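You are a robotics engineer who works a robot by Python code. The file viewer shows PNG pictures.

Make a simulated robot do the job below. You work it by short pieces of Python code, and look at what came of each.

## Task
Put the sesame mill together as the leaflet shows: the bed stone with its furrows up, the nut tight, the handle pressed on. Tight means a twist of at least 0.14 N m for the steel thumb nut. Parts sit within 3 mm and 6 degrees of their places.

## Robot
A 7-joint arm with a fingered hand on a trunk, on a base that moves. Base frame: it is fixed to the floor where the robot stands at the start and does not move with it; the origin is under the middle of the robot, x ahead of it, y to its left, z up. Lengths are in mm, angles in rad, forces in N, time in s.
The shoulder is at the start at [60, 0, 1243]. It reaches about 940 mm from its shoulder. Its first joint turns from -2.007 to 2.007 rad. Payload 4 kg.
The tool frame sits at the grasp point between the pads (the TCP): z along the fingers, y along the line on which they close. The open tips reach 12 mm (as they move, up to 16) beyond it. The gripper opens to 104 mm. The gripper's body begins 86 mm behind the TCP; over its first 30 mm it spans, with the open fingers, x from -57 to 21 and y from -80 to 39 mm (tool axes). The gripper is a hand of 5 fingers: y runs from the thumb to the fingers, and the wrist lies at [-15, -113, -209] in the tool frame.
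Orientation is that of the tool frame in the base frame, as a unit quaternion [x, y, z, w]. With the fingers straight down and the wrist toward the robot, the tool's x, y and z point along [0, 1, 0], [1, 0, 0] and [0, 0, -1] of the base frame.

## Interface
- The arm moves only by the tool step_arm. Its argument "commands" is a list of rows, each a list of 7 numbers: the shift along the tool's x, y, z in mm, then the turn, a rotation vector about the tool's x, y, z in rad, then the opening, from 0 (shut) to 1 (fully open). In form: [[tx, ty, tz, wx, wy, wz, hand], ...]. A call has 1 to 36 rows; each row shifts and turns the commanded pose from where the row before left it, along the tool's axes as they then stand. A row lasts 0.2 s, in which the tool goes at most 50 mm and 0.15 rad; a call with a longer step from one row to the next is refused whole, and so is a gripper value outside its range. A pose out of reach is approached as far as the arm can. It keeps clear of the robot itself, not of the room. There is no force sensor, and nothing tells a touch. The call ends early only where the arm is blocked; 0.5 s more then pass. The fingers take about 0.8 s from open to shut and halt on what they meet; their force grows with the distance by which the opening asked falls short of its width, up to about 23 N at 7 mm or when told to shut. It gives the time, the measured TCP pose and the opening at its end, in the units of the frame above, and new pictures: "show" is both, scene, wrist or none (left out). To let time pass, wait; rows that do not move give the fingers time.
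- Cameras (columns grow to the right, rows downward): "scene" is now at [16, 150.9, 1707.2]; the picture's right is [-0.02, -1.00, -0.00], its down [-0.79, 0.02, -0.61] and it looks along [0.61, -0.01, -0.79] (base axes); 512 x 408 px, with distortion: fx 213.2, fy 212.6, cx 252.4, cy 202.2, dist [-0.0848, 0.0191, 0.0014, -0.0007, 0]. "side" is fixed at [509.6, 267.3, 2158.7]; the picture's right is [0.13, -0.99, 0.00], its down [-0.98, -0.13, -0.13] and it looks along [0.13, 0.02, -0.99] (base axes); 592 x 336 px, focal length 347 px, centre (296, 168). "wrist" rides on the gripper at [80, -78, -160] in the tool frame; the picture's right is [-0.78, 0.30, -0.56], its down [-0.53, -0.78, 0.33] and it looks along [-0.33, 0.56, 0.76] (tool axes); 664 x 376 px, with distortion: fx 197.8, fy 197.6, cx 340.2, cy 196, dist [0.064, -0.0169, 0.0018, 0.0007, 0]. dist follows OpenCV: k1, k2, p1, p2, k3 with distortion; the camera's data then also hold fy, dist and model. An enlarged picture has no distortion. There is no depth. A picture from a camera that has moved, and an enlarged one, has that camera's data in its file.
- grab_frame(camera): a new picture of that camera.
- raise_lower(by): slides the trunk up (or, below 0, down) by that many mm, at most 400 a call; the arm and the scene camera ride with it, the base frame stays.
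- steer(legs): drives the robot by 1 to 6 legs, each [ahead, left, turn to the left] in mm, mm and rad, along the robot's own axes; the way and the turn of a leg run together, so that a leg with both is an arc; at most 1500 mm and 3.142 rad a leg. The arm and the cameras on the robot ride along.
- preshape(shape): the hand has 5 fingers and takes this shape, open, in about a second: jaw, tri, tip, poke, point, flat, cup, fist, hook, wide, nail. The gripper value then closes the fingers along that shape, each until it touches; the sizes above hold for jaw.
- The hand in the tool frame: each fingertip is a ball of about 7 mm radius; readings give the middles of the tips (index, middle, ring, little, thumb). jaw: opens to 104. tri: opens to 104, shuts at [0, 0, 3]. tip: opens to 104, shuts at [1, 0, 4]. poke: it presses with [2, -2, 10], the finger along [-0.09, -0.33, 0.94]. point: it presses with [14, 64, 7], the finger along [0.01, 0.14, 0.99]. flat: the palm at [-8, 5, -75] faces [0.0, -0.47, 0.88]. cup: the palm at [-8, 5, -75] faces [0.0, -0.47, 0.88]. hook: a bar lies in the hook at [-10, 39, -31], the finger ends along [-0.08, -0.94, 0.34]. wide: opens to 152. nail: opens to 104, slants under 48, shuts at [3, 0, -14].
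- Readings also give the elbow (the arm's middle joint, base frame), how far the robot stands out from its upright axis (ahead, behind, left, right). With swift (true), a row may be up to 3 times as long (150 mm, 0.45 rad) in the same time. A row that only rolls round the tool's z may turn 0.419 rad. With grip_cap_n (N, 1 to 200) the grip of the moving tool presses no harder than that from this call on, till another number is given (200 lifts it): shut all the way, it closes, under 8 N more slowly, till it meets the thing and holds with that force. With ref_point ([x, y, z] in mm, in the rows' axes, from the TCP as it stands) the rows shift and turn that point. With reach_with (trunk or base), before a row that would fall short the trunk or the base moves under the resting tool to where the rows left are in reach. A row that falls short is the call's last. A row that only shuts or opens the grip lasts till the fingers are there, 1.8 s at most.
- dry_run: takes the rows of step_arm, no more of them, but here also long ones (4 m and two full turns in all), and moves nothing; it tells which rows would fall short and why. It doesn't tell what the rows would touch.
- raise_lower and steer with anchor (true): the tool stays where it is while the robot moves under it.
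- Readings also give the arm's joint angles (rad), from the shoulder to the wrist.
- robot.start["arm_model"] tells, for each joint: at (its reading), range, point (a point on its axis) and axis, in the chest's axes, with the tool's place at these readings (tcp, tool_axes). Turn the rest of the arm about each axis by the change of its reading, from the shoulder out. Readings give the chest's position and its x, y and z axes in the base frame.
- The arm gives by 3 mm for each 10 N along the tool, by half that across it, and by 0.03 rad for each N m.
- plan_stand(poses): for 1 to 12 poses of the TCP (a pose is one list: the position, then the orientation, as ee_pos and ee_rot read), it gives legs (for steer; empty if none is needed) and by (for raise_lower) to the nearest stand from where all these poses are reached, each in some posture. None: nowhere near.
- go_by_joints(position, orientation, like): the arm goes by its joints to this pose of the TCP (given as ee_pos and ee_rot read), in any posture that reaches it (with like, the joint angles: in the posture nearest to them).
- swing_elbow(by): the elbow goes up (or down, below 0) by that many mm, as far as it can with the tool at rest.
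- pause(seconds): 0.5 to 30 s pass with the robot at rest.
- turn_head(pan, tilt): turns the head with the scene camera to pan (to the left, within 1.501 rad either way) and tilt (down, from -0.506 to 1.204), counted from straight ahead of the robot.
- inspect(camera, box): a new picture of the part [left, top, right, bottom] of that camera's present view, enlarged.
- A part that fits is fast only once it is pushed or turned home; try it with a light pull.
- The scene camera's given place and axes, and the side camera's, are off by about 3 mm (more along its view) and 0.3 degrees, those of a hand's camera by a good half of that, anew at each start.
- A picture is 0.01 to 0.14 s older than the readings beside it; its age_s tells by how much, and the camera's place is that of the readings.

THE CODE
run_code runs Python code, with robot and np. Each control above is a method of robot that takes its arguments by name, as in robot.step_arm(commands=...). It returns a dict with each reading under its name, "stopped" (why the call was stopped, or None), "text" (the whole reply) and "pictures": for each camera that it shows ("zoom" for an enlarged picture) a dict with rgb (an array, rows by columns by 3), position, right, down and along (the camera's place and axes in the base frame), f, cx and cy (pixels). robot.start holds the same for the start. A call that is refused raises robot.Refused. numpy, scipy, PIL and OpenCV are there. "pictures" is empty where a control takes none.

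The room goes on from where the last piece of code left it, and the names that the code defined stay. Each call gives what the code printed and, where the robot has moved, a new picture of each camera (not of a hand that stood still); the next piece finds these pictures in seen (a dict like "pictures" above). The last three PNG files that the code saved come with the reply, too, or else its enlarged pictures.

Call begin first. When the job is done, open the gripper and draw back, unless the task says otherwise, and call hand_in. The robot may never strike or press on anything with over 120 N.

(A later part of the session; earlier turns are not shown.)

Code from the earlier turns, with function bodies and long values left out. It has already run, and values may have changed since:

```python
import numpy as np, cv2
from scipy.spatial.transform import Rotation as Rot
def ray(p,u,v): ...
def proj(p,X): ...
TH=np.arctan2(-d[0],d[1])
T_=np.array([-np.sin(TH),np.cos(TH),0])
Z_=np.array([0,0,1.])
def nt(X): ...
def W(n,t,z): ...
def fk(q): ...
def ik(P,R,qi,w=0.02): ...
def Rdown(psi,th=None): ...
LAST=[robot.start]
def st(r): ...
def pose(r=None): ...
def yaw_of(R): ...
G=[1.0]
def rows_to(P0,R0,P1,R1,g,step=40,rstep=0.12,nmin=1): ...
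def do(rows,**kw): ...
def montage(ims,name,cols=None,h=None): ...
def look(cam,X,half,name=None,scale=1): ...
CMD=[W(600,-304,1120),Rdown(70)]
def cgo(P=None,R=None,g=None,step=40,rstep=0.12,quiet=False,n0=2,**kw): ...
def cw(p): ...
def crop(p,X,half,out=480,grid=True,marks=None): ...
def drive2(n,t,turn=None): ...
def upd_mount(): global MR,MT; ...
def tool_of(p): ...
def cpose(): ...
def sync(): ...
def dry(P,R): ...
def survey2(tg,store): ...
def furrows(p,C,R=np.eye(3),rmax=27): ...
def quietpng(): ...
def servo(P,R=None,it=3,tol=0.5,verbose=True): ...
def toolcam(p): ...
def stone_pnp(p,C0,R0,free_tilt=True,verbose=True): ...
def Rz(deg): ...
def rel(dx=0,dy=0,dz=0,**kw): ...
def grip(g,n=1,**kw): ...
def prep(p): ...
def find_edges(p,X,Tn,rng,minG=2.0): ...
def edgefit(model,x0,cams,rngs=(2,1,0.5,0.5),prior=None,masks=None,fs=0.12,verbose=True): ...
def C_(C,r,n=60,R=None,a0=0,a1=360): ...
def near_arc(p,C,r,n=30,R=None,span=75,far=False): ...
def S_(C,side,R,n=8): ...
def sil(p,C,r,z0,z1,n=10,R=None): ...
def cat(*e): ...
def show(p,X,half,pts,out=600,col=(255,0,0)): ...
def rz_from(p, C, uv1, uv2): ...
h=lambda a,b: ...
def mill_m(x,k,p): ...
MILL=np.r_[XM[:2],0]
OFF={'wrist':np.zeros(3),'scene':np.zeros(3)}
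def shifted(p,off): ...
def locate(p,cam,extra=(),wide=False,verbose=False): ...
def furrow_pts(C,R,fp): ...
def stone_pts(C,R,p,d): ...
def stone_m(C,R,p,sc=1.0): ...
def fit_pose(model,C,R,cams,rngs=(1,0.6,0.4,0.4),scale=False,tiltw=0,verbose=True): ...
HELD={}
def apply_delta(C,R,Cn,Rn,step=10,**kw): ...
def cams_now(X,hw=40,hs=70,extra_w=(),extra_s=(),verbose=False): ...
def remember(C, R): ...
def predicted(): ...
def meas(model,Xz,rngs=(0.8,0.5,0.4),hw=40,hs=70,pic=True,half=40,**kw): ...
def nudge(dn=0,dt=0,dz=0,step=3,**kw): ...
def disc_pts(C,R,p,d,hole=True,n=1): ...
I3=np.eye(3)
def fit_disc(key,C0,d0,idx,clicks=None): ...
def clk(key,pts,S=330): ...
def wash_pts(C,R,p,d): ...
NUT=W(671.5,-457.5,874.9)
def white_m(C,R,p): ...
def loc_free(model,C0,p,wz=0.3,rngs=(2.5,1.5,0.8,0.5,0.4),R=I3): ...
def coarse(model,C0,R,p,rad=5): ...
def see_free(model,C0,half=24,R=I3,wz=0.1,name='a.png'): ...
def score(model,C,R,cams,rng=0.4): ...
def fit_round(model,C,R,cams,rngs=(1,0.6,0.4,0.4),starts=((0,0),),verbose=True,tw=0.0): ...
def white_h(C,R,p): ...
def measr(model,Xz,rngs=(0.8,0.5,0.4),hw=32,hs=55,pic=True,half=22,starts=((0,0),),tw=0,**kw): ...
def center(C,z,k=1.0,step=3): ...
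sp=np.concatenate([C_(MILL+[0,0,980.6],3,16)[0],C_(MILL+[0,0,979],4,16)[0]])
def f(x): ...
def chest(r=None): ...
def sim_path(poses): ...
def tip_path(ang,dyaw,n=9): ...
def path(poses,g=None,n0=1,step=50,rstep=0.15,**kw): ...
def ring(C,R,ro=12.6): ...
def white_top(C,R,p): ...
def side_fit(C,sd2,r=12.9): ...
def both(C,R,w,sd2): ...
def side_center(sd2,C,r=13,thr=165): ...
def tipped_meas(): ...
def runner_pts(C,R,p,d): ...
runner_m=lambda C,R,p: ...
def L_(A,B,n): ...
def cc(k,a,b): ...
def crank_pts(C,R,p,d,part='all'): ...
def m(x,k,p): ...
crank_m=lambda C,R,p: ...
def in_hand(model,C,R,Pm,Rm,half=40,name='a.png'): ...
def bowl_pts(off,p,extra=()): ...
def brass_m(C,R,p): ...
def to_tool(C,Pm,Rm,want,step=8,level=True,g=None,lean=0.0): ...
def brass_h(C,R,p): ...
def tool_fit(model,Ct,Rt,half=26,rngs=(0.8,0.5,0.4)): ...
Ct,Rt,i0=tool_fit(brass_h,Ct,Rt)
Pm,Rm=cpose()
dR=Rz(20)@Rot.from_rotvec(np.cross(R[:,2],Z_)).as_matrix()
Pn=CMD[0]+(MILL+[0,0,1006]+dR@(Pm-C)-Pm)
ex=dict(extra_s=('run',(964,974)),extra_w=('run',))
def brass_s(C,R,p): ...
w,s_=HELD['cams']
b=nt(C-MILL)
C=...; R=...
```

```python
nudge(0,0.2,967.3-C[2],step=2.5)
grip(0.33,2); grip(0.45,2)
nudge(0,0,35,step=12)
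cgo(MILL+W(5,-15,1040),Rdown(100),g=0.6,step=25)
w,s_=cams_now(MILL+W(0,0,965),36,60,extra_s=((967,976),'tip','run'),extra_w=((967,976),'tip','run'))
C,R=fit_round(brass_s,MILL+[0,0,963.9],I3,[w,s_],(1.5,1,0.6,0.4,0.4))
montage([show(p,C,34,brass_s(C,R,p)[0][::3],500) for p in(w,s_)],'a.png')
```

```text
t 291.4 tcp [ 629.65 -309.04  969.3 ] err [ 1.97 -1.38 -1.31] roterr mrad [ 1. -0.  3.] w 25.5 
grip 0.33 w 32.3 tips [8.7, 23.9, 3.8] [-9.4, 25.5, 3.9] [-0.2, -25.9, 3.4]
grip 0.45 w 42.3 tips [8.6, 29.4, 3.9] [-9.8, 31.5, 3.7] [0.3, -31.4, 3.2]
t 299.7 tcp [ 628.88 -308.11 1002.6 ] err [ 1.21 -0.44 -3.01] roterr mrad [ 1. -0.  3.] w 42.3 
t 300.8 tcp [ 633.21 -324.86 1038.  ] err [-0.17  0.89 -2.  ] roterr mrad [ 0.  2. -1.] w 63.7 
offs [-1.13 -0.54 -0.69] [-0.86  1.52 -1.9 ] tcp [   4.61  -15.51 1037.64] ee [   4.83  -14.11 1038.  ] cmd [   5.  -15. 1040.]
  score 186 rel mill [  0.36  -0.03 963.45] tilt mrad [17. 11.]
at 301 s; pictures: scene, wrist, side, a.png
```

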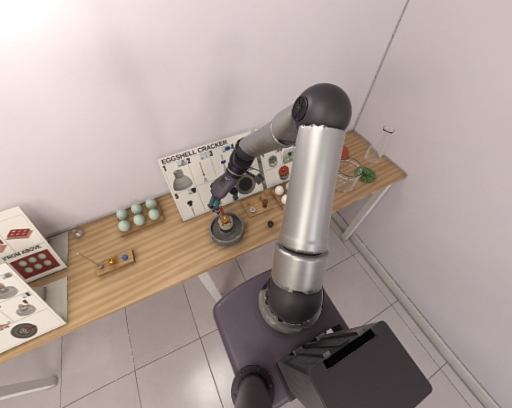

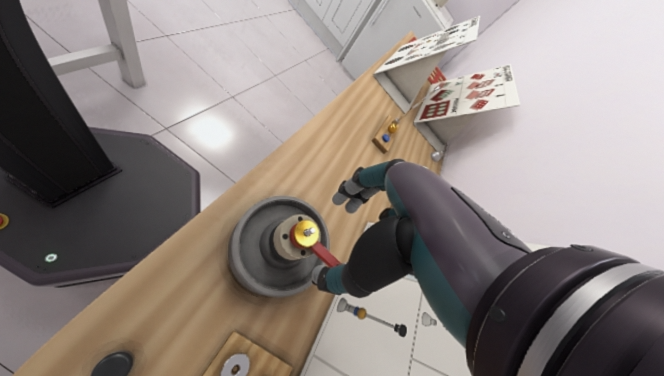

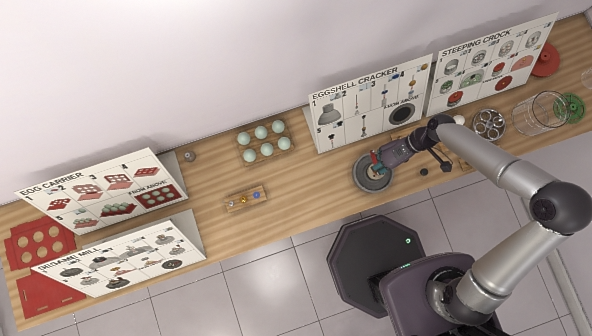

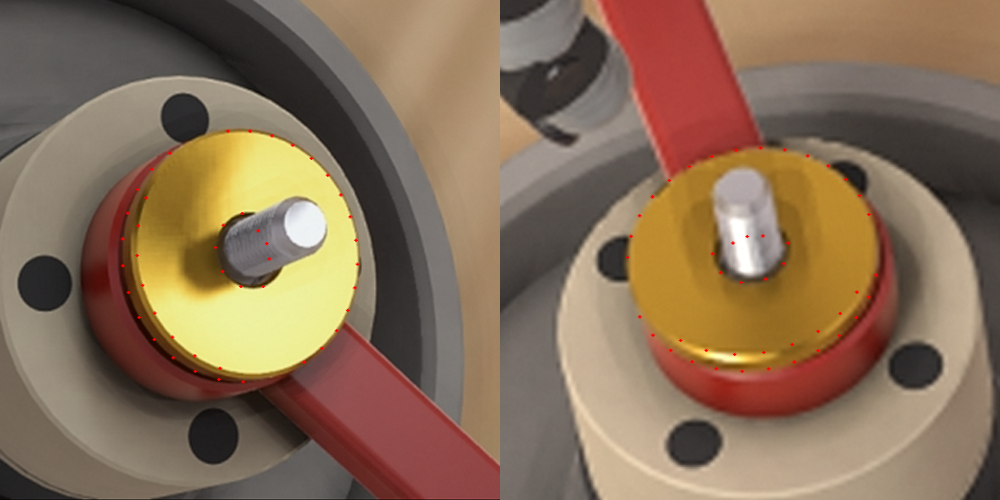

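```python
def sim_at(n,t,poses,q=None,zc=1243):
    cp=W(n,t,zc); cR=Rz(np.degrees(TH)); q=np.array(LAST[0]['joint angles']) if q is None else q
    for P,R in poses:
        q,e=ik(cR.T@(P-cp),cR.T@R,q); pts=fk(q)[2]; print(round(yaw_of(R)),q,round(e,1),'elbow',nt(cp+cR@pts[3]).round(0))
for n,t in [(130,-205),(110,-260)]:
    print(n,t); sim_at(n,t,[(MILL+[0,0,985],Rdown(y)) for y in (140,180,150,120,90,60,30,0,-30)])
cgo(W(660,-430,1030),Rdown(130),g=0.45,step=25)
cgo(NUT+[0,0,60],Rdown(135),step=20)
def nut_m(C,R,p):
    z=R[:,2]
    return cat(near_arc(p,C-z*0.2,14.5,44,R,85,far=True),near_arc(p,C-z*9.5,14.95,36,R,75),near_arc(p,C,14.25,30,R,70),C_(C,4.95,28,R))
C,Pm,Rm=see_free(nut_m,NUT,half=26,wz=0.05)
```

```text
130 -205
140 [ 0.54  1.06  0.4   1.27 -0.07  1.44 -2.64] 0.0 elbow [ 452. -361. 1413.]
180 [ 0.47  1.09  0.52  1.28 -0.48  1.56 -3.  ] 0.0 elbow [ 467. -344. 1405.]
150 [ 0.56  1.1   0.51  1.25 -0.23  1.5  -2.69] 0.0 elbow [ 454. -370. 1403.]
120 [ 0.67  1.05  0.49  1.34  0.    1.31 -2.39] 0.0 elbow [ 428. -393. 1417.]
90 [ 0.77  0.97  0.47  1.52  0.23  1.01 -2.16] 0.0 elbow [ 396. -406. 1441.]
60 [ 0.85  0.88  0.48  1.74  0.48  0.65 -1.97] 0.0 elbow [ 366. -408. 1467.]
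30 [ 0.96  0.83  0.61  1.95  0.74  0.2  -1.83] 0.0 elbow [ 337. -417. 1479.]
0 [ 1.04  0.88  0.81  2.09  0.79 -0.33 -1.46] 0.0 elbow [ 325. -438. 1466.]
-30 [ 0.9   0.89  0.84  2.12  1.01 -0.75 -1.1 ] 0.0 elbow [ 358. -418. 1463.]
110 -260
140 [ 0.44  1.08  0.42  1.24 -0.04  1.43 -2.55] 0.0 elbow [ 449. -392. 1408.]
180 [ 0.3   1.1   0.43  1.21 -0.36  1.57 -2.98] 0.0 elbow [ 467. -353. 1403.]
150 [ 0.4   1.09  0.42  1.21 -0.11  1.48 -2.66] 0.0 elbow [ 456. -381. 1404.]
120 [ 0.5   1.03  0.4   1.34  0.13  1.27 -2.37] 0.0 elbow [ 433. -405. 1422.]
90 [ 0.6   0.94  0.38  1.53  0.37  0.96 -2.15] 0.0 elbow [ 404. -419. 1449.]
60 [ 0.67  0.85  0.41  1.76  0.64  0.59 -1.99] 0.0 elbow [ 375. -423. 1474.]
30 [ 0.82  0.83  0.62  1.96  0.89  0.11 -1.86] 0.0 elbow [ 346. -449. 1479.]
0 [ 0.88  0.89  0.82  2.08  0.86 -0.43 -1.4 ] 0.0 elbow [ 343. -470. 1463.]
-30 [ 0.72  0.91  0.84  2.07  1.1  -0.83 -1.05] 0.0 elbow [ 376. -442. 1459.]
t 302.3 tcp [ 661.14 -431.34 1027.7 ] err [ 1.14 -1.34 -2.3 ] roterr mrad [2. 0. 3.] w 47.0 
t 303.8 tcp [ 670.97 -457.27  933.2 ] err [-0.53  0.23 -1.7 ] roterr mrad [ 1. -4. -0.] w 47.0 
  edges 137 inl 133 med 0.047
seen at [ 671.65 -458.92  874.27] tcp [ 670.58 -459.21  933.52] ee [ 670.97 -457.27  933.2 ] in tool [-0.92 -0.29 59.25]
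at 304 s; pictures: scene, wrist, side, a.png
```

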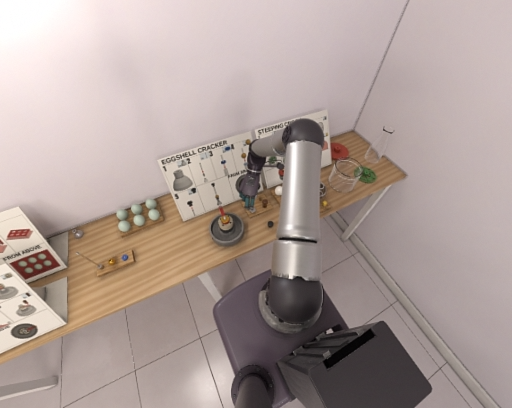

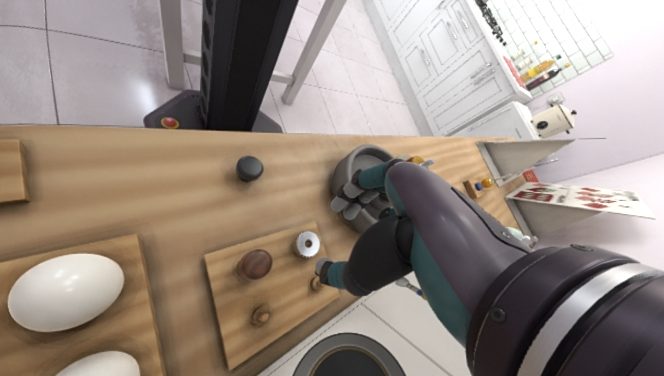

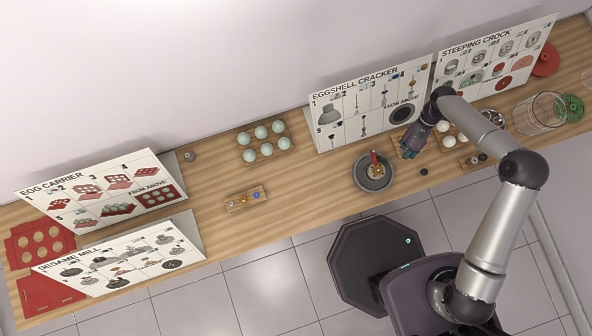

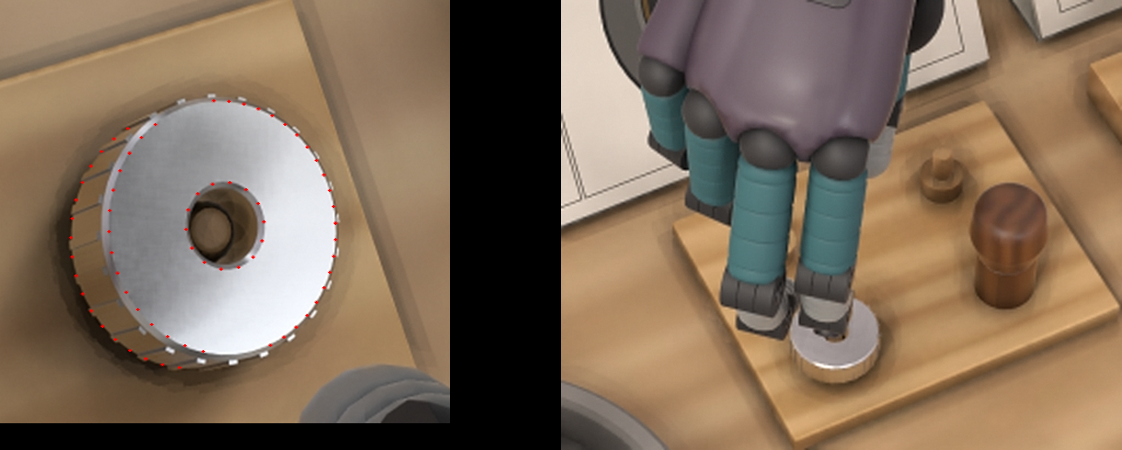

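```python
to_tool(C,Pm,Rm,(0,-2,10),step=14,g=0.42,lean=-0.02)
C,Pm,Rm=see_free(nut_m,C,half=26,wz=0.05)
for k in range(3):
    to_tool(C,Pm,Rm,(0.2,-2.2,-1.8),step=3,level=False)
    C,Pm,Rm=see_free(nut_m,C,half=26,wz=0.05)
    e=Rm.T@(C-Pm)-[0.2,-2.2,-1.8]
    if abs(e[2])<0.6 and np.hypot(*e[:2])<0.8: break
grip(0.0,2,grip_cap_n=6)
Ct,Rt,i0=tool_fit(nut_m,Rm.T@(C-Pm),Rm.T@I3,rngs=(1.5,1,0.6,0.4))
nudge(0,0,16,step=3)
Ct,Rt,i1=tool_fit(nut_m,Ct,Rt)
nudge(0,0,30,step=10)
Ct,Rt,i2=tool_fit(nut_m,Ct,Rt)
montage([i0,i1,i2,look('scene',pose()[0]-[0,0,15],60)['rgb']],'a.png',4,380)
```

```text
t 305.3 tcp [ 672.58 -456.28  883.1 ] err [ 1.28 -0.34 -2.59] roterr mrad [0. 1. 1.] w 44.6 
  edges 137 inl 126 med 0.054
seen at [ 670.31 -457.9   874.33] tcp [ 669.76 -456.45  883.4 ] ee [ 672.58 -456.28  883.1 ] in tool [ 0.64 -1.66  9.02]
t 306.8 tcp [ 672.08 -456.15  873.2 ] err [ 1.69 -0.49 -1.69] roterr mrad [ 0.  1. -0.] w 44.6 
  edges 137 inl 126 med 0.055
seen at [ 671.11 -456.82  875.04] tcp [ 670.18 -456.24  872.79] ee [ 672.08 -456.15  873.2 ] in tool [-0.24 -1.02 -2.28]
t 307.7 tcp [ 671.05 -454.64  873.3 ] err [ 1.17 -0.12 -2.1 ] roterr mrad [ 0.  1. -0.] w 44.6 
  edges 137 inl 127 med 0.059
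seen at [ 671.16 -456.43  875.69] tcp [ 669.37 -454.92  873.81] ee [ 671.05 -454.64  873.3 ] in tool [-0.19 -2.29 -1.94]
grip 0.0 w 22.9 tips [8.8, 16.1, 3.9] [-8.6, 16.2, 4.3] [0.1, -23.3, 2.7]
t 309.6 in tool [-0.06 -2.33 -1.4 ] [ 4. 21.] uv [-4.93 38.76] w 22.9 [[8.8, 16.1, 3.9], [-8.6, 16.2, 4.3], [0.1, -23.3, 2.7]]
t 311.5 tcp [ 670.15 -454.64  889.4 ] err [ 0.28 -0.12 -2.  ] roterr mrad [2. 4. 1.] w 22.2 
t 311.5 in tool [-0.03 -2.22 -1.07] [-2. 33.] uv [-5.11 38.71] w 22.2 [[8.8, 16.1, 3.9], [-8.3, 15.3, 4.0], [-0.5, -21.9, 3.2]]
t 312.8 tcp [ 669.13 -455.14  918.9 ] err [-0.75 -0.62 -2.5 ] roterr mrad [2. 4. 1.] w 22.2 
t 312.8 in tool [ 0.09 -2.34 -1.35] [-2. 37.] uv [-5.09 38.7 ] w 22.2 [[8.8, 16.1, 3.9], [-8.3, 15.3, 4.0], [-0.5, -21.9, 3.2]]
at 313 s; pictures: scene, wrist, side, a.png
```

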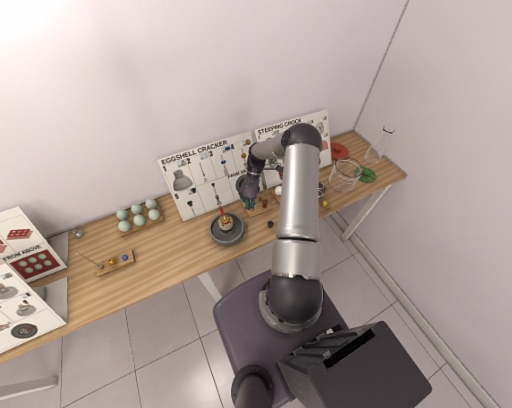

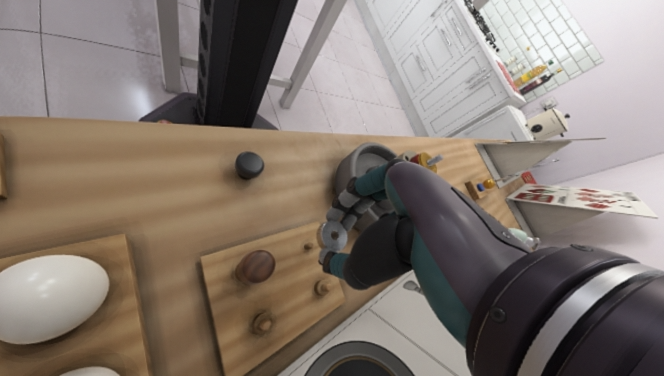

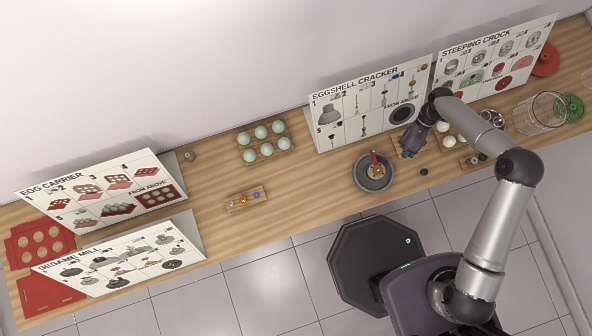

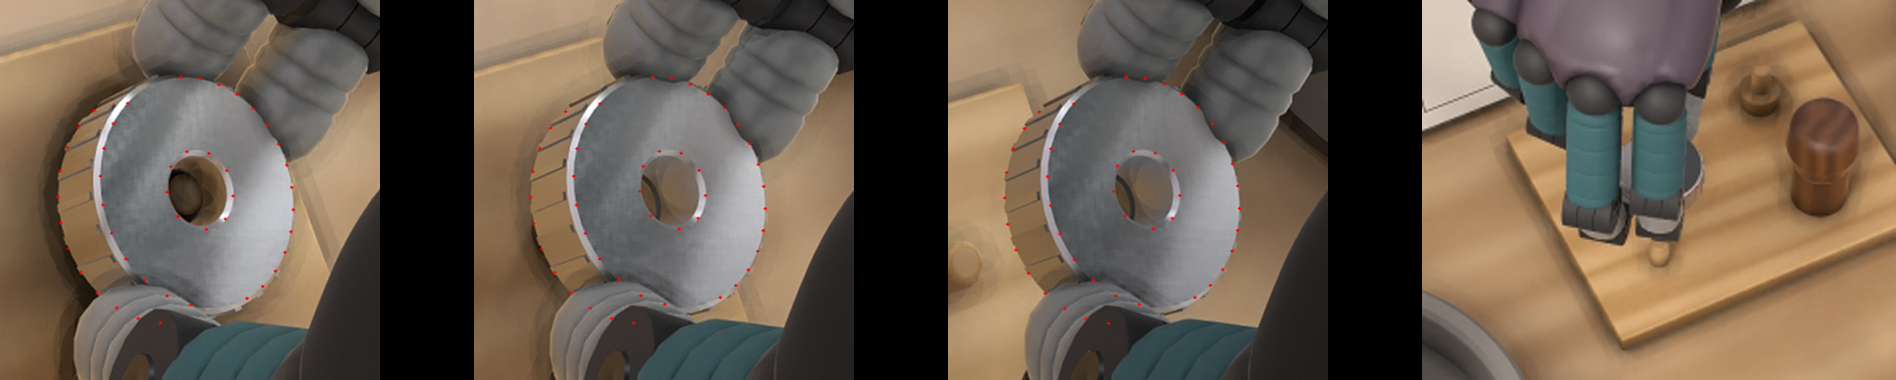

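```python
nudge(0,0,125,step=30)
drive2(130,-215); sync()
st(robot.turn_head(pan=-0.3,tilt=0.95))
HELD['P'],HELD['R']=CMD[0].copy(),CMD[1].copy(); HELD['Ct'],HELD['Rt']=Ct,Rt; C,R=predicted()
dR=Rz(100-yaw_of(CMD[1]))@Rot.from_rotvec(np.cross(R[:,2],Z_)).as_matrix()
Pn=MILL+[0,0,1030]+dR@(CMD[0]-C)
path([(Pn,dR@CMD[1]),(Pn-[0,0,22],dR@CMD[1])],step=25,rstep=0.1,n0=2)
OFF['wrist']=np.zeros(3)
b=look('scene',MILL+[0,0,915],100); locate(b,'scene',('run',),wide=True,verbose=True)
ex=dict(extra_s=('run',(967,976)),extra_w=('run',))
C,R=measr(nut_m,1000,rngs=(1.2,0.8,0.5,0.4),half=30,hw=36,verbose=True,**ex); print(LAST[0]['width'])
w,s_=HELD['cams']; montage([show(p,C-[0,0,10],32,[(nut_m(C,R,p)[0][::3],(255,0,0)),(sp,(0,255,0))],550) for p in(w,s_)],'a.png')
```

```text
t 314.5 tcp [ 671.95 -456.87 1044.  ] err [ 2.08 -2.35 -2.4 ] roterr mrad [ 1. -1.  1.] w 22.2 
robot at [ 125.5  -215.13    0.  ] -0.005838847236224021 None
tcp [ 632.71 -341.67 1043.2 ] err [ 4.88 -2.94 -3.2 ]
t 319.6 tcp [ 628.84 -307.3  1008.  ] err [0.78 1.08 1.26] w 20.8 [8.8, 16.1, 3.9] [-8.6, 15.0, 3.1] [-0.9, -22.0, 2.8] 
  edges 351 inl 328 med 0.072
  edges 372 inl 340 med 0.053
  edges 377 inl 350 med 0.073
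offs [-1.1  -0.14  0.78] [-1.94  1.89 -0.97] tcp [  -0.14    2.59 1007.99] ee [   0.45    3.45 1008.  ] cmd [  -0.32    2.37 1006.74]
  score 170 rel mill [   0.18    0.09 1009.16] tilt mrad [-16. -19.]
  in tool [ 0.11 -2.47 -1.27] [15. 20.]
20.8
at 320 s; pictures: scene, wrist, side, a.png
```

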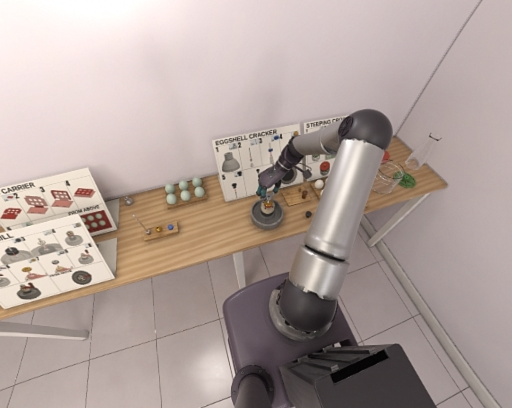

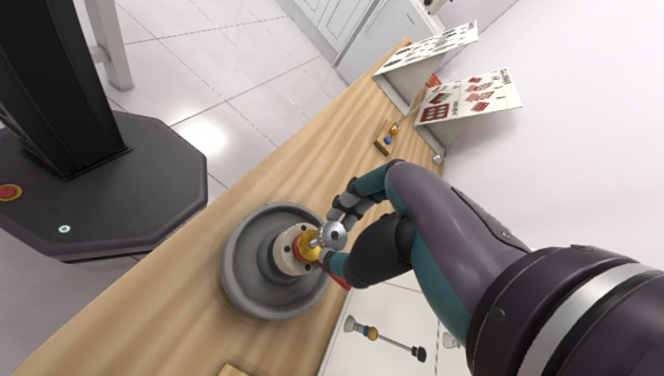

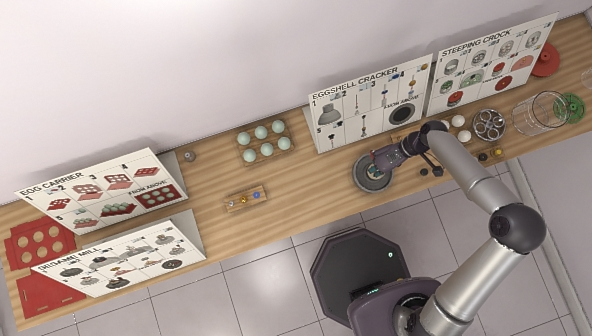

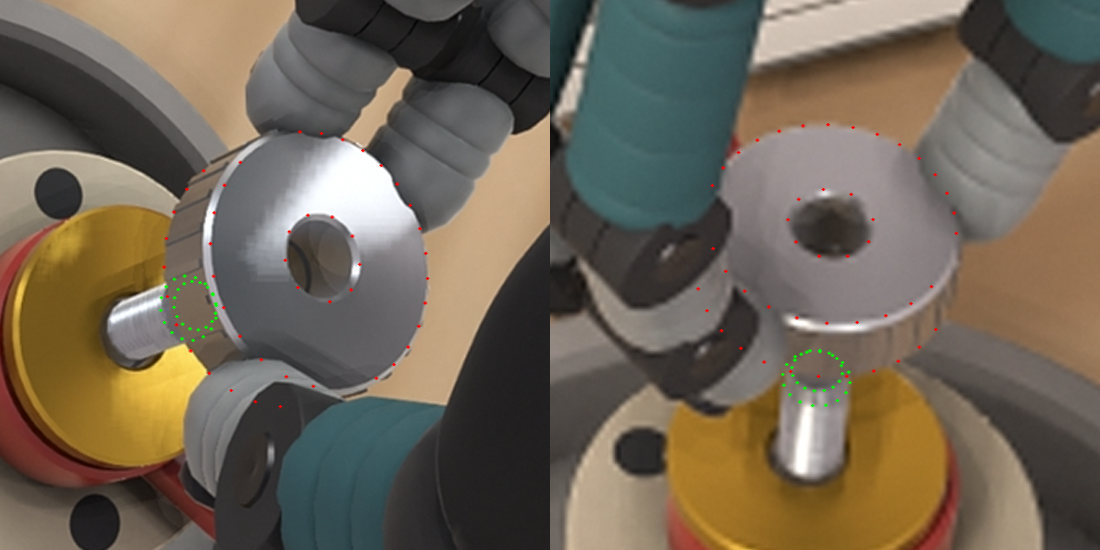

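```python
P_keep,R_keep=CMD[0].copy(),CMD[1].copy()
nudge(0,0,50,step=20)
Rl=Rot.from_rotvec(T_*0.62).as_matrix(); print(nt(Rl@CMD[1][:,2]))
dry(CMD[0]+W(-60,0,30),Rl@Rz(-15)@CMD[1])
cgo(CMD[0]+W(-60,0,30),Rl@Rz(-15)@CMD[1],step=20)
Pm,Rm=cpose(); HELD['P'],HELD['R']=Pm,Rm; C,R=predicted()
s_=shifted(look('scene',C,50),OFF['scene'])
montage([crop(s_,C,30,600)[0],show(s_,C,30,np.concatenate([C_(C,15,24,R)[0],C_(C-10*R[:,2],15,24,R)[0],C_(C-17.4*R[:,2],7,24,R)[0]]),600)],'a.png')
```

```text
t 320.9 tcp [ 627.71 -306.41 1057.  ] err [-0.34  1.97  0.26] roterr mrad [ 0. -4. -3.] w 20.8 
[-0.58  0.04 -0.81]
every row is in reach
fingertips at the last pose, as now bent (base frame): [[631.0, -13.0, 1088.0], [645.0, -9.0, 1077.0], [701.0, -7.0, 1125.0], [713.0, -3.0, 1123.0], [652.0, -45.0, 1084.0]]
t 322.6 tcp [ 568.6  -308.22 1086.4 ] err [ 0.54  0.16 -0.34] roterr mrad [ 6.  2. -3.] w 20.9
at 323 s; pictures: scene, wrist, side, a.png
```

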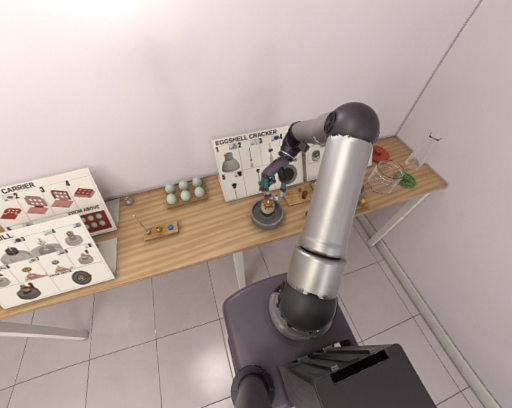

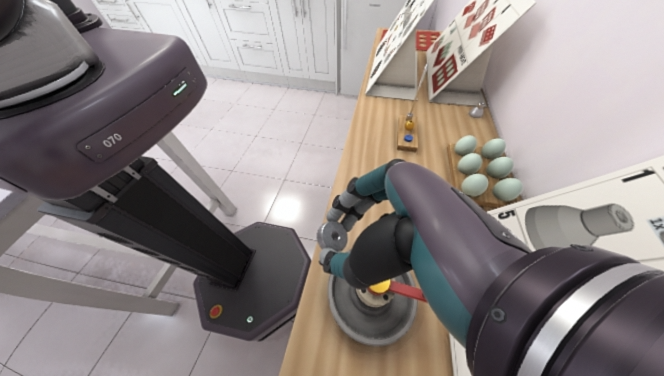

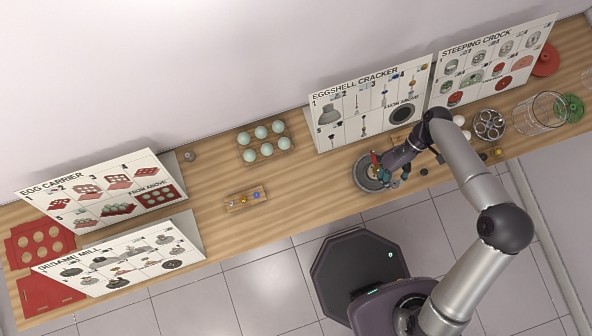

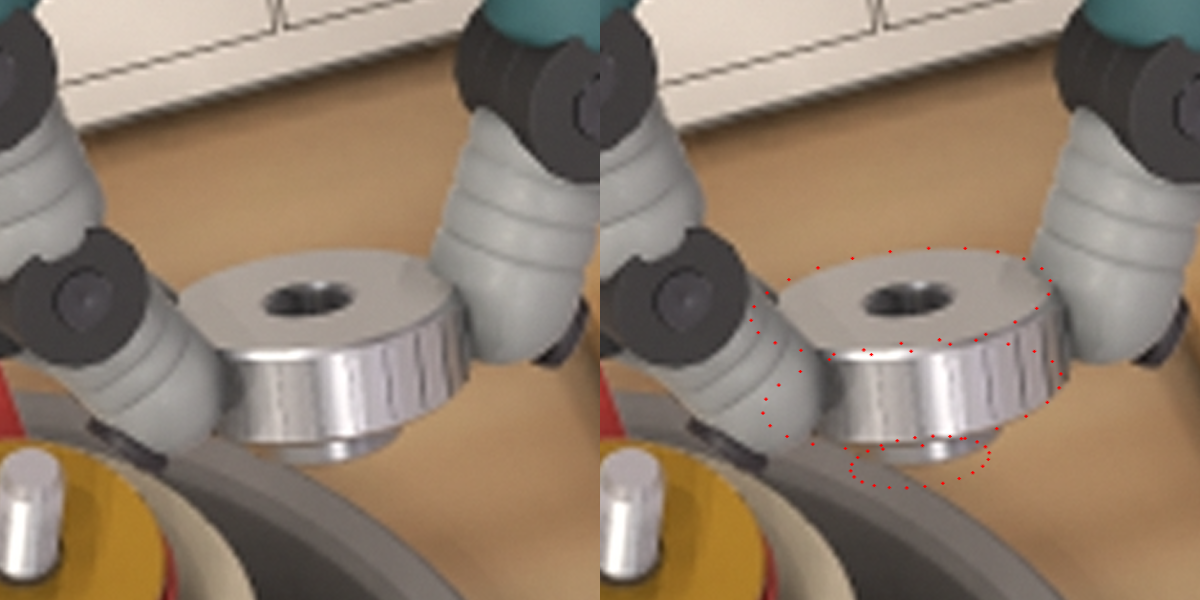

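```python
cgo(P_keep+[0,0,45],R_keep,step=20); cgo(P_keep+[0,0,-4],R_keep,step=15,n0=3)
C,R=measr(nut_m,1000,rngs=(1.2,0.8,0.5,0.4),half=30,hw=36,pic=False,**ex)
NCt=HELD['Ct'].copy(); NAt=HELD['Rt'][:,2].copy()
def wrist_only(extra=('run',)):
    a=cw(look('wrist',MILL+[0,0,915],90)); ow=locate(a,'wrist',extra)
    Pm,Rm=tool_of(robot.grab_frame(camera='wrist')['pictures']['wrist']); HELD['P']=Pm-ow; HELD['R']=Rm; HELD['a']=shifted(a,ow)
    return ow
def roll(dyaw,centre_t,dz=0,g=None,rstep=0.2,n0=2,shift=np.zeros(3),**kw):
    """roll about the vertical through the tool point centre_t"""
    g=G[0] if g is None else g; n=max(1,int(np.ceil(abs(np.radians(dyaw))/rstep))); c=CMD[0]+CMD[1]@centre_t
    rows=[];P0,R0=CMD[0].copy(),CMD[1].copy()
    for k in range(1,n+1):
        f_=k/n; R_=Rz(dyaw*f_)@CMD[1]; P_=c+f_*(shift+[0,0,dz])-R_@centre_t
        rows+=rows_to(P0,R0,P_,R_,g,50,1); P0,R0=P_,R_
    r=do(rows+[[0,0,0,0,0,0,g]]*n0,**kw); CMD[0],CMD[1]=P0,R0
    return r
log=[]
for y in (135,165,135,105,75,45,15,-15,15,45,75,105):
    roll(y-yaw_of(CMD[1]),NCt,rstep=0.14)
    ow=wrist_only(); Cc=HELD['P']+HELD['R']@NCt
    print(y,'seen',nt(Cc-MILL),'cmd',nt(CMD[0]+CMD[1]@NCt-MILL),'ee',nt(pose()[0]+pose()[1]@NCt-MILL),'axis',(nt(HELD['R']@NAt)[:2]*1000).round(0),'ow',nt(ow),LAST[0]['joint angles'][4:],LAST[0]['t'],LAST[0]['stopped'])
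C,R=measr(nut_m,1000,rngs=(1.2,0.8,0.5,0.4),half=30,hw=36,**ex)
```

```text
t 324.5 tcp [ 628.26 -308.69 1050.7 ] err [ 0.2  -0.31 -1.04] roterr mrad [-3.  1.  1.] w 20.9 
t 326.0 tcp [ 627.23 -307.62 1002.  ] err [-0.83  0.76 -0.74] roterr mrad [-3.  1.  1.] w 20.9 
offs [-0.21  1.37 -1.35] [-1.89  1.93 -0.97] tcp [  -0.93    2.03 1002.01] ee [  -1.16    3.13 1002.  ] cmd [  -0.32    2.37 1002.74]
  score 175 rel mill [  -0.07   -0.16 1002.85] tilt mrad [-16. -15.]
  in tool [-0.47 -2.27 -0.92] [18. 22.]
135 seen [   0.92   -0.41 1003.45] cmd [   0.54    0.18 1003.57] ee [   0.5    -0.59 1003.03] axis [ -3. -24.] ow [-0.27 -0.87  0.98] [-0.035, 1.456, -2.553] 327.5 None
165 seen [   1.21   -0.1  1003.16] cmd [   0.54    0.18 1003.57] ee [  -0.45    1.   1002.13] axis [ 11. -19.] ow [-0.53  0.75  0.08] [-0.29, 1.592, -2.85] 328.9 None
135 seen [   0.54   -0.35 1003.39] cmd [   0.54    0.18 1003.57] ee [  -0.99    0.25 1003.24] axis [ -3. -21.] ow [0.78 0.16 0.82] [-0.042, 1.452, -2.543] 330.1 None
105 seen [  -0.03   -0.74 1003.38] cmd [   0.54    0.18 1003.57] ee [   0.88   -0.14 1003.53] axis [-14. -24.] ow [0.27 1.42 1.28] [0.188, 1.204, -2.288] 331.4 None
75 seen [   0.57   -0.7  1003.03] cmd [   0.54    0.18 1003.57] ee [   0.76   -0.69 1002.73] axis [-19. -12.] ow [-0.62  0.05 -0.23] [0.449, 0.871, -2.103] 332.8 None
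45 seen [   0.95    0.   1002.73] cmd [   0.54    0.18 1003.57] ee [   1.88   -0.64 1002.43] axis [-26.   2.] ow [ 0.89 -0.69 -0.47] [0.738, 0.461, -1.986] 334.4 None
15 seen [   2.32   -0.49 1002.55] cmd [   0.54    0.18 1003.57] ee [   1.58    1.02 1001.63] axis [-19.  11.] ow [-0.49 -0.38 -0.86] [1.042, -0.154, -1.983] 335.9 None
-15 seen [   1.82   -0.76 1003.58] cmd [   0.54    0.18 1003.57] ee [   0.36    0.03 1002.73] axis [-10.  24.] ow [ 0.31 -0.39 -0.01] [0.916, -0.798, -1.482] 337.5 None
15 seen [   0.56    0.02 1003.13] cmd [   0.54    0.18 1003.57] ee [   0.64   -0.63 1003.33] axis [-18.  11.] ow [-0.1   0.59 -0.24] [1.093, -0.171, -2.035] 338.8 None
45 seen [   0.76    0.47 1003.31] cmd [   0.54    0.18 1003.57] ee [   0.45    1.18 1003.02] axis [-22.  -2.] ow [-1.58  0.45 -0.08] [0.86, 0.504, -2.072] 340.2 None
75 seen [   0.16   -0.25 1003.55] cmd [   0.54    0.18 1003.57] ee [  -0.9     1.14 1003.53] axis [-24. -11.] ow [-1.29  0.51 -0.36] [0.527, 0.881, -2.164] 341.4 None
105 seen [   0.3    -1.01 1003.56] cmd [   0.54    0.18 1003.57] ee [   0.16    0.22 1002.94] axis [-15. -18.] ow [-1.83 -0.03  0.09] [0.257, 1.208, -2.34] 342.8 None
offs [-1.83 -0.03  0.1 ] [-2.12  1.74 -0.81] tcp [  -0.76    1.09 1002.72] ee [  -0.88    2.32 1002.1 ] cmd [  -0.51    2.28 1002.74]
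  score 157 rel mill [   0.4    -0.74 1003.57] tilt mrad [-11. -27.]
  in tool [-0.65 -2.03 -0.92] [16. 12.]
at 343 s; pictures: scene, wrist, side, z.png, a.png
```

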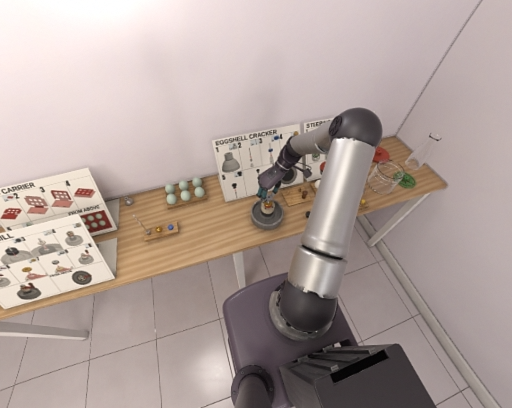

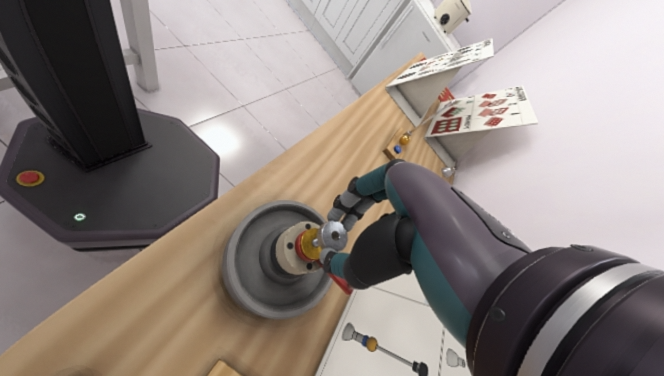

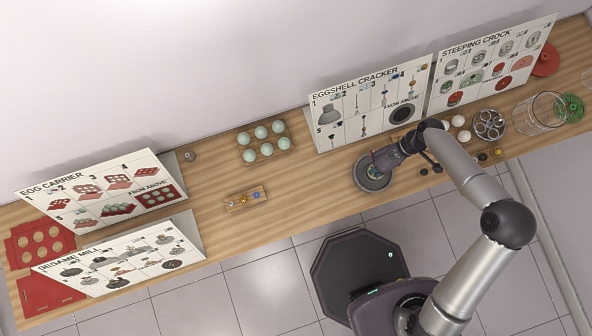

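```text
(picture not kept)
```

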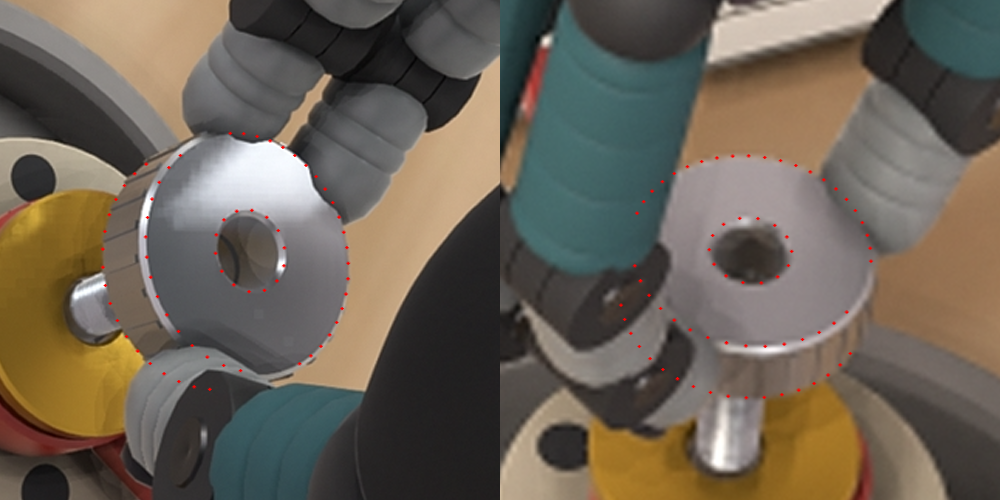

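```python
Ra=Rot.from_rotvec(np.cross(Z_,W(-0.014,-0.022,1))).as_matrix()
apply_delta(C,Ra,MILL+[0,0,997.5],I3,step=3)
def nut_meas(z,pic=False):
    C,R=measr(nut_m,z,rngs=(1.0,0.7,0.5,0.4),half=26,hw=34,pic=pic,extra_s=('run',),extra_w=('run',)); print('   tips',[LAST[0]['fingertips'][i] for i in(0,1,4)],LAST[0]['width']); return C,R
C,R=nut_meas(995)
for zt in (995.5,994,992.5):
    b=nt(C-15*R[:,2]-MILL)
    nudge(-b[0]*.8,-b[1]*.8,zt-C[2] if zt>995 else -1.5,step=1)
    C,R=nut_meas(993,pic=True)
```

```text
t 344.1 tcp [ 626.47 -307.13  996.8 ] err [-0.99  0.62  0.15] roterr mrad [-1.  3.  1.] w 22.7 
offs [-1.88  0.43 -0.08] [-1.    1.75 -2.19] tcp [ -1.49   1.73 997.06] ee [ -1.92   3.61 996.8 ] cmd [ -0.93   3.   996.65]
  score 137 rel mill [ -0.25  -0.09 997.8 ] tilt mrad [12. -4.]
  in tool [-0.71 -2.07 -0.79] [12. 12.]
   tips [[8.0, 16.7, 3.4], [-9.0, 14.6, 4.1], [-1.1, -21.8, 3.6]] 22.7
t 345.4 tcp [ 626.6  -307.98  994.6 ] err [-1.19 -0.26  0.25] roterr mrad [-1.  3.  1.] w 22.7 
offs [-0.24  1.37 -0.23] [-1.01  1.89 -2.27] tcp [ -1.29   1.8  994.2 ] ee [ -1.78   2.76 994.6 ] cmd [ -0.59   3.03 994.35]
  score 142 rel mill [ -0.21  -0.19 995.24] tilt mrad [13. -3.]
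  in tool [-0.5  -2.19 -1.09] [ 9. 12.]
   tips [[8.0, 16.7, 3.4], [-9.0, 14.6, 4.1], [-1.1, -21.8, 3.6]] 22.7
t 346.5 tcp [ 627.86 -308.38  993.  ] err [-0.26 -0.77  0.15] roterr mrad [-1.  3.  1.] w 22.7 
offs [-0.46  0.24 -0.86] [-1.99  1.9  -1.  ] tcp [ -1.15   2.7  992.41] ee [ -0.53   2.37 993.  ] cmd [ -0.27   3.14 992.85]
  score 164 rel mill [ -0.04   0.55 993.81] tilt mrad [21.  2.]
  in tool [-0.48 -2.33 -1.45] [-2. 13.]
   tips [[8.0, 16.7, 3.4], [-9.1, 15.6, 2.7], [-1.1, -21.8, 3.6]] 22.7
t 347.6 tcp [ 626.15 -307.31  990.5 ] err [-2.25  0.72 -0.85] roterr mrad [-1.  3.  1.] w 22.7 
offs [ 0.5   0.23 -0.27] [-1.02  1.85 -2.27] tcp [ -1.1    1.81 990.47] ee [ -2.23   3.43 990.5 ] cmd [  0.02   2.72 991.35]
  score 146 rel mill [  0.03  -0.13 991.53] tilt mrad [12. -2.]
  in tool [-0.57 -2.14 -1.11] [11. 13.]
   tips [[8.0, 16.7, 3.4], [-9.1, 15.6, 2.7], [-1.1, -21.8, 3.6]] 22.7
at 348 s; pictures: scene, wrist, side, z.png, a.png
```

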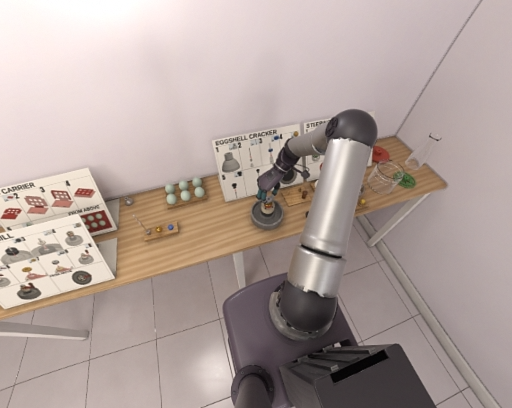

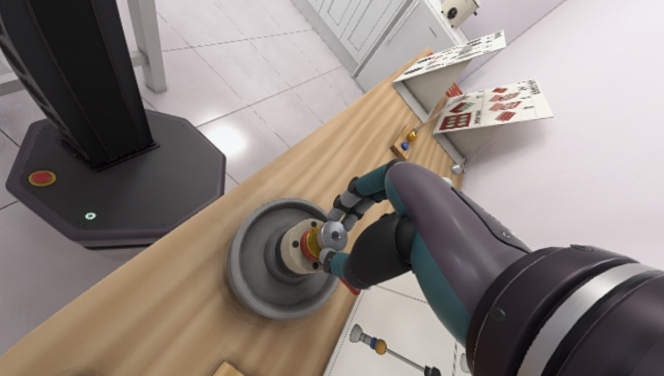

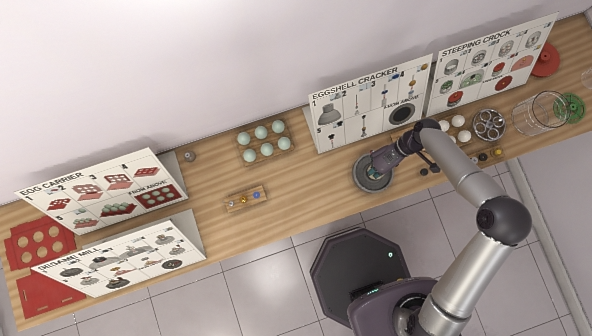

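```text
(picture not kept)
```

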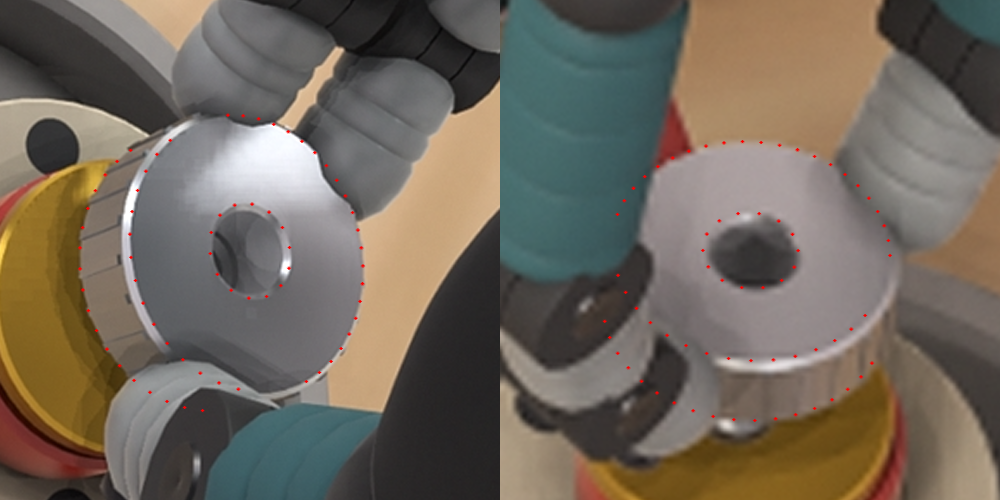

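```python
for k in range(6):
    b=nt(C-12*R[:,2]-MILL); z0=C[2]
    nudge(-b[0]*.5,-b[1]*.5,-1.5,step=1)
    C,R=nut_meas(990,pic=True)
    lag=C[2]-(CMD[0][2]+1.0); print('lag',lag)
    if lag>1.2: break
```

```text
t 348.7 tcp [ 627.32 -308.56  988.8 ] err [-1.14 -0.58 -1.05] roterr mrad [-1.  3.  1.] w 22.7 
offs [-1.69  0.49  0.06] [-1.01  1.88 -2.15] tcp [ -0.14   1.58 989.69] ee [ -1.06   2.19 988.8 ] cmd [  0.08   2.77 989.85]
  score 142 rel mill [  0.94  -0.39 990.86] tilt mrad [18. -3.]
  in tool [-0.5  -2.16 -1.22] [ 4. 11.]
   tips [[8.0, 16.7, 3.4], [-8.7, 15.3, 3.6], [-1.1, -21.8, 3.6]] 22.7
lag 0.013864154285897712
t 349.8 tcp [ 628.48 -307.79  989.1 ] err [0.38 0.01 0.75] roterr mrad [-1.  3.  1.] w 21.3 
offs [-0.12  0.34  0.27] [-1.03  1.87 -2.25] tcp [ -0.01   1.6  988.81] ee [  0.1    2.95 989.1 ] cmd [ -0.28   2.95 988.35]
  score 145 rel mill [  0.58   0.24 989.52] tilt mrad [-11.  45.]
  in tool [-0.2  -1.45 -0.75] [20. 65.]
   tips [[7.0, 17.4, 3.9], [-9.3, 16.0, 4.5], [-0.3, -22.3, 2.6]] 21.3
lag 0.17475313227771494
t 350.9 tcp [ 627.68 -307.84  986.5 ] err [-0.07 -0.19 -0.35] roterr mrad [-1.  3.  1.] w 21.3 
offs [-0.56 -0.22 -0.44] [-1.02  1.87 -2.26] tcp [ -0.76   2.06 987.21] ee [ -0.71   2.9  986.5 ] cmd [ -0.64   3.1  986.85]
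  score 155 rel mill [ -0.22   0.63 988.04] tilt mrad [-10.  45.]
  in tool [-0.13 -1.5  -0.87] [18. 64.]
   tips [[7.0, 17.4, 3.9], [-9.3, 16.0, 4.5], [-0.3, -22.3, 2.6]] 21.3
lag 0.19245776679645132
t 352.0 tcp [ 628.93 -308.02  985.9 ] err [ 1.13 -0.32  0.55] roterr mrad [-1.  3.  1.] w 21.3 
offs [-1.24  0.41  0.33] [-2.05  1.87 -0.93] tcp [ -0.66   1.97 985.24] ee [  0.55   2.73 985.9 ] cmd [ -0.59   3.05 985.35]
  score 174 rel mill [  0.     0.48 985.96] tilt mrad [-4. 39.]
  in tool [-0.24 -1.6  -0.75] [13. 57.]
   tips [[7.8, 16.0, 4.4], [-9.3, 16.0, 4.5], [-0.3, -22.3, 2.6]] 21.3
lag -0.3937474192211994
t 353.1 tcp [ 627.41 -308.83  984.7 ] err [-0.36 -1.12  0.85] roterr mrad [-1.  3.  1.] w 21.3 
offs [ 0.13 -0.53 -0.89] [-2.04  1.96 -0.91] tcp [ -0.78   1.8  984.3 ] ee [ -0.97   1.92 984.7 ] cmd [ -0.61   3.04 983.85]
  score 167 rel mill [ -0.15  -0.17 984.91] tilt mrad [-9.  0.]
  in tool [-0.08 -2.05 -0.66] [28. 22.]
   tips [[7.8, 16.0, 4.4], [-8.8, 15.1, 3.6], [-0.3, -22.3, 2.6]] 21.3
lag 0.06289624127521165
t 354.2 tcp [ 627.72 -308.42  983.4 ] err [-0.07 -0.81  1.05] roterr mrad [-1.  3.  1.] w 21.4 
offs [-0.55  1.01 -0.65] [-1.93  1.92 -0.99] tcp [ -0.65   1.78 983.54] ee [ -0.66   2.32 983.4 ] cmd [ -0.59   3.13 982.35]
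  score 170 rel mill [  0.    -0.14 984.67] tilt mrad [-10.   1.]
  in tool [-0.11 -1.99 -1.17] [29. 24.]
   tips [[7.8, 16.0, 4.4], [-8.8, 15.1, 3.6], [-0.3, -22.3, 2.6]] 21.4
lag 1.3154659513389788
at 354 s; pictures: scene, wrist, side, a.png
```

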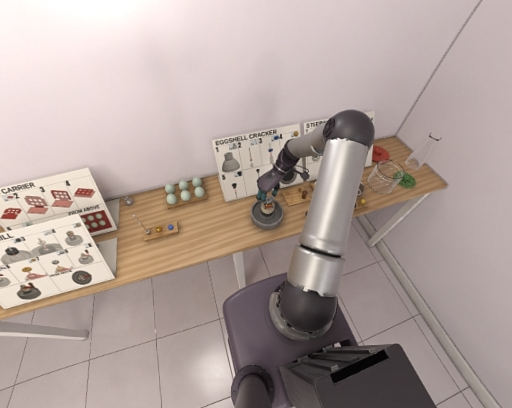

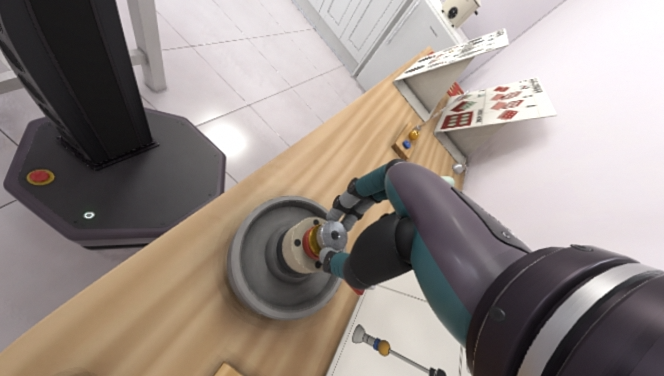

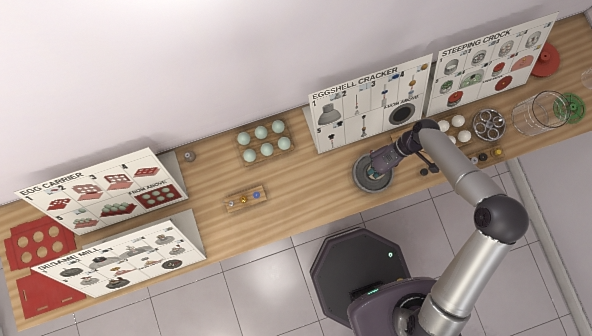

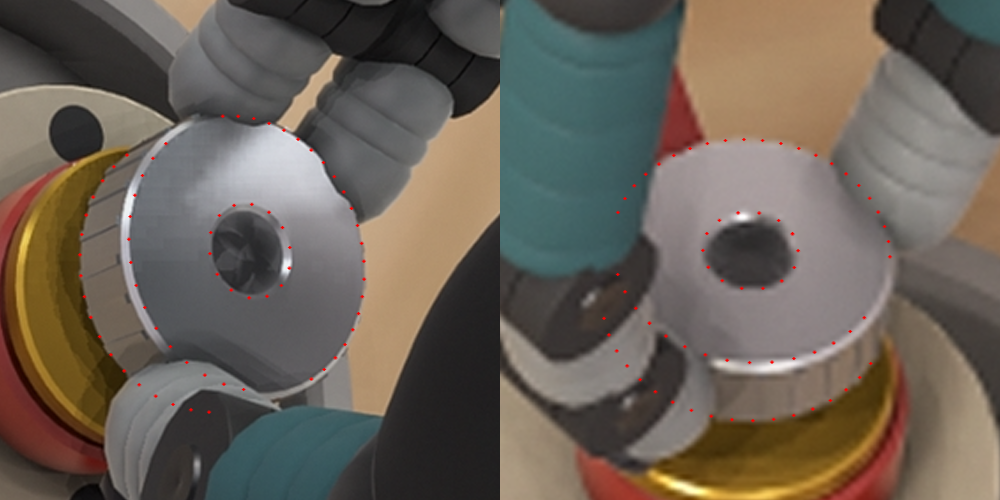

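```python
NCt=np.array([-0.1,-2.1,-1.0])
roll(20-yaw_of(CMD[1]),NCt,dz=-0.2,rstep=0.14,grip_cap_n=8)
def nut_w(zguess,tag='',pic=None):
    ow=wrist_only()
    w=shifted(cw(look('wrist',MILL+[0,0,zguess-3],30)),ow)
    # the nut is on the axis: only its height is free, with a little slack sideways
    C0=coarse(nut_m,MILL+[0,0,zguess],I3,w,3)
    x=edgefit(lambda x,k,p:nut_m(x,I3,p),C0,[w],(0.9,0.6,0.4),verbose=False)
    o_,d=ray(w,*proj(w,x)); s_=((MILL-o_)[:2]@d[:2])/(d[:2]@d[:2]); Xa=o_+d*s_
    Ct=HELD['R'].T@(Xa-HELD['P'])
    print(tag,'t',LAST[0]['t'],'yaw %.0f'%yaw_of(HELD['R']),'nut free',nt(x-MILL),'on axis',nt(Xa-MILL),'in tool',Ct,'ow',nt(ow),'w',LAST[0]['width'])
    HELD['w']=w
    return Xa,Ct
X,Ct=nut_w(984.5,'turned')
nudge(0,0,3.0,step=1.5)
X,Ct=nut_w(X[2],'pulled')
i0=crop(HELD['w'],X,26,450)[0]
nudge(0,0,-2.2,step=1.5)
X,Ct=nut_w(X[2],'back')
montage([i0,crop(HELD['w'],X,26,450)[0]],'a.png')
```

```text
turned t 357.0 yaw 20 nut free [ -0.24   0.11 984.65] on axis [ -0.    -0.   984.27] in tool [-0.11 -1.81 -1.65] ow [ 0.11 -0.75 -1.76] w 23.1
t 358.3 tcp [ 630.73 -310.69  984.2 ] err [ 0.33 -1.89 -0.95] roterr mrad [-3.  1.  5.] w 21.1 
pulled t 358.3 yaw 20 nut free [ -0.13  -0.01 984.71] on axis [ -0.03  -0.06 984.54] in tool [ 0.2  -2.06 -0.58] ow [-0.6  -0.07 -0.67] w 21.1
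t 359.3 tcp [ 630.9  -309.44  984.5 ] err [ 0.5  -0.64  1.55] roterr mrad [-1. -1.  2.] w 20.8 
back t 359.3 yaw 20 nut free [ -0.22   0.07 984.88] on axis [ -0.01  -0.03 984.55] in tool [-0.12 -2.5  -1.27] ow [-0.44 -1.31 -0.57] w 20.8
at 359 s; pictures: scene, wrist, side, a.png
```

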